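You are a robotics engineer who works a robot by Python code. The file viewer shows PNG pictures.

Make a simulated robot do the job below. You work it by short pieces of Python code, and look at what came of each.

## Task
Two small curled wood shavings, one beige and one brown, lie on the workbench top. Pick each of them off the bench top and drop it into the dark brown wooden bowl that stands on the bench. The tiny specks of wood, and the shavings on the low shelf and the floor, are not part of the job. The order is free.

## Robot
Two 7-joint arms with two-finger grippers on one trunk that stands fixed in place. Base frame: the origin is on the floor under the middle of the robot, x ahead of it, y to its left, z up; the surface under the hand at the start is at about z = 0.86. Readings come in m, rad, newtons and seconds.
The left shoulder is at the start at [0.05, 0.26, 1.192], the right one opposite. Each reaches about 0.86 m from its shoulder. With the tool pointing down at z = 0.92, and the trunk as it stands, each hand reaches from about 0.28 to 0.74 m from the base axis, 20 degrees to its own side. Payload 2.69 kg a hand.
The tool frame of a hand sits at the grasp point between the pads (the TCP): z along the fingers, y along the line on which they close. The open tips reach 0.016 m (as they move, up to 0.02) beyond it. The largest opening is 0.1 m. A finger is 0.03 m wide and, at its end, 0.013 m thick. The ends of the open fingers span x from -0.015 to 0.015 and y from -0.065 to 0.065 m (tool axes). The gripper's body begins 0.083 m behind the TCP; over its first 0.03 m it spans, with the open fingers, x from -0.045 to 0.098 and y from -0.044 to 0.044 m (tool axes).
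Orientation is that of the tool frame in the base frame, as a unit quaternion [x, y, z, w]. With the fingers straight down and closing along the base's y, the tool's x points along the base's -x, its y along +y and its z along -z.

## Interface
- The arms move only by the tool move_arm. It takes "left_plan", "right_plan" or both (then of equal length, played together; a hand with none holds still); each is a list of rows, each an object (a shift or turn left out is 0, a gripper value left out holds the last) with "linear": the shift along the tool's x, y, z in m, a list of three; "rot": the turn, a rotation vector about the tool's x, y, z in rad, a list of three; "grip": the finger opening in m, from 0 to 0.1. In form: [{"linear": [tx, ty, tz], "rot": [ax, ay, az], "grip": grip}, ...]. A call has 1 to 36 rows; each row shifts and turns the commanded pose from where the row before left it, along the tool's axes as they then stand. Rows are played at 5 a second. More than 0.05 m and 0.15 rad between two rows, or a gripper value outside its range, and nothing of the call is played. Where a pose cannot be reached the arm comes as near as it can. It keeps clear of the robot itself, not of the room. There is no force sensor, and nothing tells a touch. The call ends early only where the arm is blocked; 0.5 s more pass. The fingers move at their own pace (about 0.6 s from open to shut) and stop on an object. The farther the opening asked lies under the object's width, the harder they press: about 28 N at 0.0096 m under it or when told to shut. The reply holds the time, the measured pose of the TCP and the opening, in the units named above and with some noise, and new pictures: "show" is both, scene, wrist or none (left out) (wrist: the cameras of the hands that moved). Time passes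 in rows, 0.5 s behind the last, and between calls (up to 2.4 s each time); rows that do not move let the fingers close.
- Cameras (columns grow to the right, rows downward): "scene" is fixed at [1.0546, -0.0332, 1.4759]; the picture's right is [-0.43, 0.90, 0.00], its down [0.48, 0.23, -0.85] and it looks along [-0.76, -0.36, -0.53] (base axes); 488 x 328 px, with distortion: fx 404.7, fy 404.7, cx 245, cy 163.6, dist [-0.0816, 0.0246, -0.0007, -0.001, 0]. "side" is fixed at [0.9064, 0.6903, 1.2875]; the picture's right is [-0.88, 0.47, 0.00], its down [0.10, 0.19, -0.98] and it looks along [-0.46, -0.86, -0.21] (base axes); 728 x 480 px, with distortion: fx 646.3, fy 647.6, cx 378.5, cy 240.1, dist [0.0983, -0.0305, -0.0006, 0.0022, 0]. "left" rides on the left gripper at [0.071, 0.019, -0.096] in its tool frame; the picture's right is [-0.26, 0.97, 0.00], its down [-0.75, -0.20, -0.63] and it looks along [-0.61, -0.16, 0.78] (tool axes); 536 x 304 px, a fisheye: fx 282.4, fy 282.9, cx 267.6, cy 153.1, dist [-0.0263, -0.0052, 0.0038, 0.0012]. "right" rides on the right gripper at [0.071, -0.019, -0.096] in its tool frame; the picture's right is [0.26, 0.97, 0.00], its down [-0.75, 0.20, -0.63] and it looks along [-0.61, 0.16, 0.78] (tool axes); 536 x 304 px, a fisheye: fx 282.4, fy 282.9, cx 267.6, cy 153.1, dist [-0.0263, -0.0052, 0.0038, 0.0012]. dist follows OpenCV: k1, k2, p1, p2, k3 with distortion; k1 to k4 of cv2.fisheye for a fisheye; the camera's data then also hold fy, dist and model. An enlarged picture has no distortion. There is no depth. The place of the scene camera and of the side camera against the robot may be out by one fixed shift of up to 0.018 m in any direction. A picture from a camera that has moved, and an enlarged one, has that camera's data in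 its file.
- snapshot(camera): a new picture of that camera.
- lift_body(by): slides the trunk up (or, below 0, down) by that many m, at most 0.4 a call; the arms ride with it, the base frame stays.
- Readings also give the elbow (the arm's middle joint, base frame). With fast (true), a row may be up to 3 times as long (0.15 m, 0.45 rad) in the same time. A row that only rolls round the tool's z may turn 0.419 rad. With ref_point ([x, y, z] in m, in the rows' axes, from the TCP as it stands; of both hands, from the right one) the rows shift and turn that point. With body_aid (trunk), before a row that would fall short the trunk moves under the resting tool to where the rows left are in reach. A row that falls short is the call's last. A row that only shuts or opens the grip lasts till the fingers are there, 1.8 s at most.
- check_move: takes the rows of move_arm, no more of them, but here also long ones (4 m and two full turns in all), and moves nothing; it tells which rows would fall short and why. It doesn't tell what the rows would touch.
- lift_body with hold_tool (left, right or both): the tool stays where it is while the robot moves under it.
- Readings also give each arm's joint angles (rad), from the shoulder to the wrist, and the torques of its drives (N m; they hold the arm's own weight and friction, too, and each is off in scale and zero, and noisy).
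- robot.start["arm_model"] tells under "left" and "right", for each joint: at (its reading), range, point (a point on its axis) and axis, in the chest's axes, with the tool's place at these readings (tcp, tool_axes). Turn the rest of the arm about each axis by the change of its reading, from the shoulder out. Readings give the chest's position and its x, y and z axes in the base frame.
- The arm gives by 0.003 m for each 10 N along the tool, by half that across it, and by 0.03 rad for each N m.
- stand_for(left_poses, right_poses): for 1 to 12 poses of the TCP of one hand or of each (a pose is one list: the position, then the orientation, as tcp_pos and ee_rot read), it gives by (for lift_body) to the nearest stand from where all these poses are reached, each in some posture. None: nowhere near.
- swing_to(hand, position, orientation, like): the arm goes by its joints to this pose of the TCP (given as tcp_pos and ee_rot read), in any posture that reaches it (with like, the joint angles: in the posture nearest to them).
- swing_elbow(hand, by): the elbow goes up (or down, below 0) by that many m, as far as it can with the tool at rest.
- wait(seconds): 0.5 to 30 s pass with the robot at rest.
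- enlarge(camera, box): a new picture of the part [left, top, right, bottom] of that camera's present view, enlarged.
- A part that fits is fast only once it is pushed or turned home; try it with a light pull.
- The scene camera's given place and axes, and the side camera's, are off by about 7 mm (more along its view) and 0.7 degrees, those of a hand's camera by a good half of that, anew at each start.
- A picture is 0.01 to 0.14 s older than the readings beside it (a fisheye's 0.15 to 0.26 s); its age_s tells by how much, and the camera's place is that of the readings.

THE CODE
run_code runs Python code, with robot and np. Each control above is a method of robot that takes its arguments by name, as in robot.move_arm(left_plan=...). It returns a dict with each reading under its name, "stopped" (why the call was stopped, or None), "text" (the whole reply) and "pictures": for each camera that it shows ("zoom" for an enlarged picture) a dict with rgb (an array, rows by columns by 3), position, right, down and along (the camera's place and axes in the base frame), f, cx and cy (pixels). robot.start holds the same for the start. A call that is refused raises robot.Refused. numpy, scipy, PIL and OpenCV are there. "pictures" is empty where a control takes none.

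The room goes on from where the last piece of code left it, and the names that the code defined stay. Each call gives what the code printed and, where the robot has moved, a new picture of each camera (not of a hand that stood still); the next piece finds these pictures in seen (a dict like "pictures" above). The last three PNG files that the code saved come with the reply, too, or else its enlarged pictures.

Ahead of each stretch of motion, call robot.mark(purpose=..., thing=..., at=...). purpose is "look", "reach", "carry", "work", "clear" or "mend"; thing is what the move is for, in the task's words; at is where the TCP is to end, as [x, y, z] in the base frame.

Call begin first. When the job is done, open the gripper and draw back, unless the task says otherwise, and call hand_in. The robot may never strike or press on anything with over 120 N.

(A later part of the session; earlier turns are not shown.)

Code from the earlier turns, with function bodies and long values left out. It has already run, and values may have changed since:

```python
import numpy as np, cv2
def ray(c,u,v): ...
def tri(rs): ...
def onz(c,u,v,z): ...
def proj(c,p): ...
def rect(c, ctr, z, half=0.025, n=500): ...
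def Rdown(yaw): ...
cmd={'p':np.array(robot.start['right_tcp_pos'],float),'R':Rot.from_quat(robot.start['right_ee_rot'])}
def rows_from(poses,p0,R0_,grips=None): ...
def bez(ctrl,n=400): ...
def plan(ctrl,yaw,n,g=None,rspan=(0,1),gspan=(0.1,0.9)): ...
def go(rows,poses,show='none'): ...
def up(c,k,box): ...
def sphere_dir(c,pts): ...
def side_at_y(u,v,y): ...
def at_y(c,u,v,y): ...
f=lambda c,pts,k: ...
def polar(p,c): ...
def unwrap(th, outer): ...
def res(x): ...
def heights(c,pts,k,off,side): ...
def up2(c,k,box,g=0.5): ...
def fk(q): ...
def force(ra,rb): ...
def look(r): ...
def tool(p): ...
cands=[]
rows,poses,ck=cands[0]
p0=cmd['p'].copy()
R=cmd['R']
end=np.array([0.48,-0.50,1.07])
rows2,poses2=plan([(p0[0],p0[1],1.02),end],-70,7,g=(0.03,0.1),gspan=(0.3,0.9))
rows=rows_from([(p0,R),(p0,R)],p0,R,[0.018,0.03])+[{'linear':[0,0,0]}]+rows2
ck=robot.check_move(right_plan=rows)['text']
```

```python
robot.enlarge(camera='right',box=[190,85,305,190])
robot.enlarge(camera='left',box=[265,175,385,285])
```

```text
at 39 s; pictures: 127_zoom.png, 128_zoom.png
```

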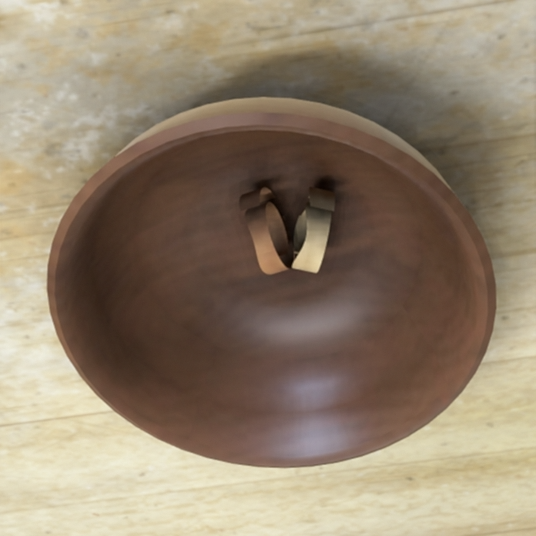

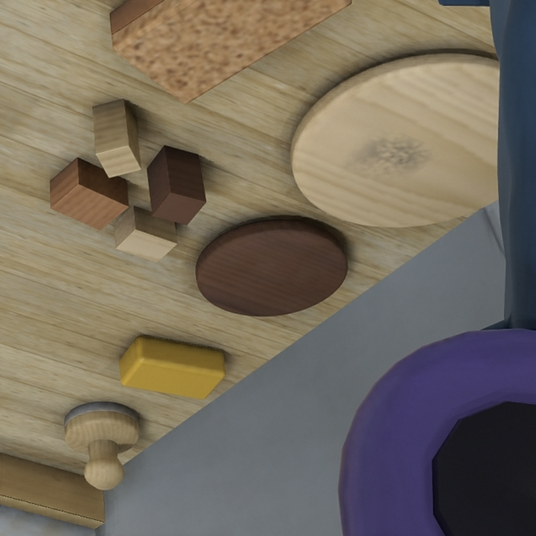

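Request:
hand_in()

```text
Handed in.
```

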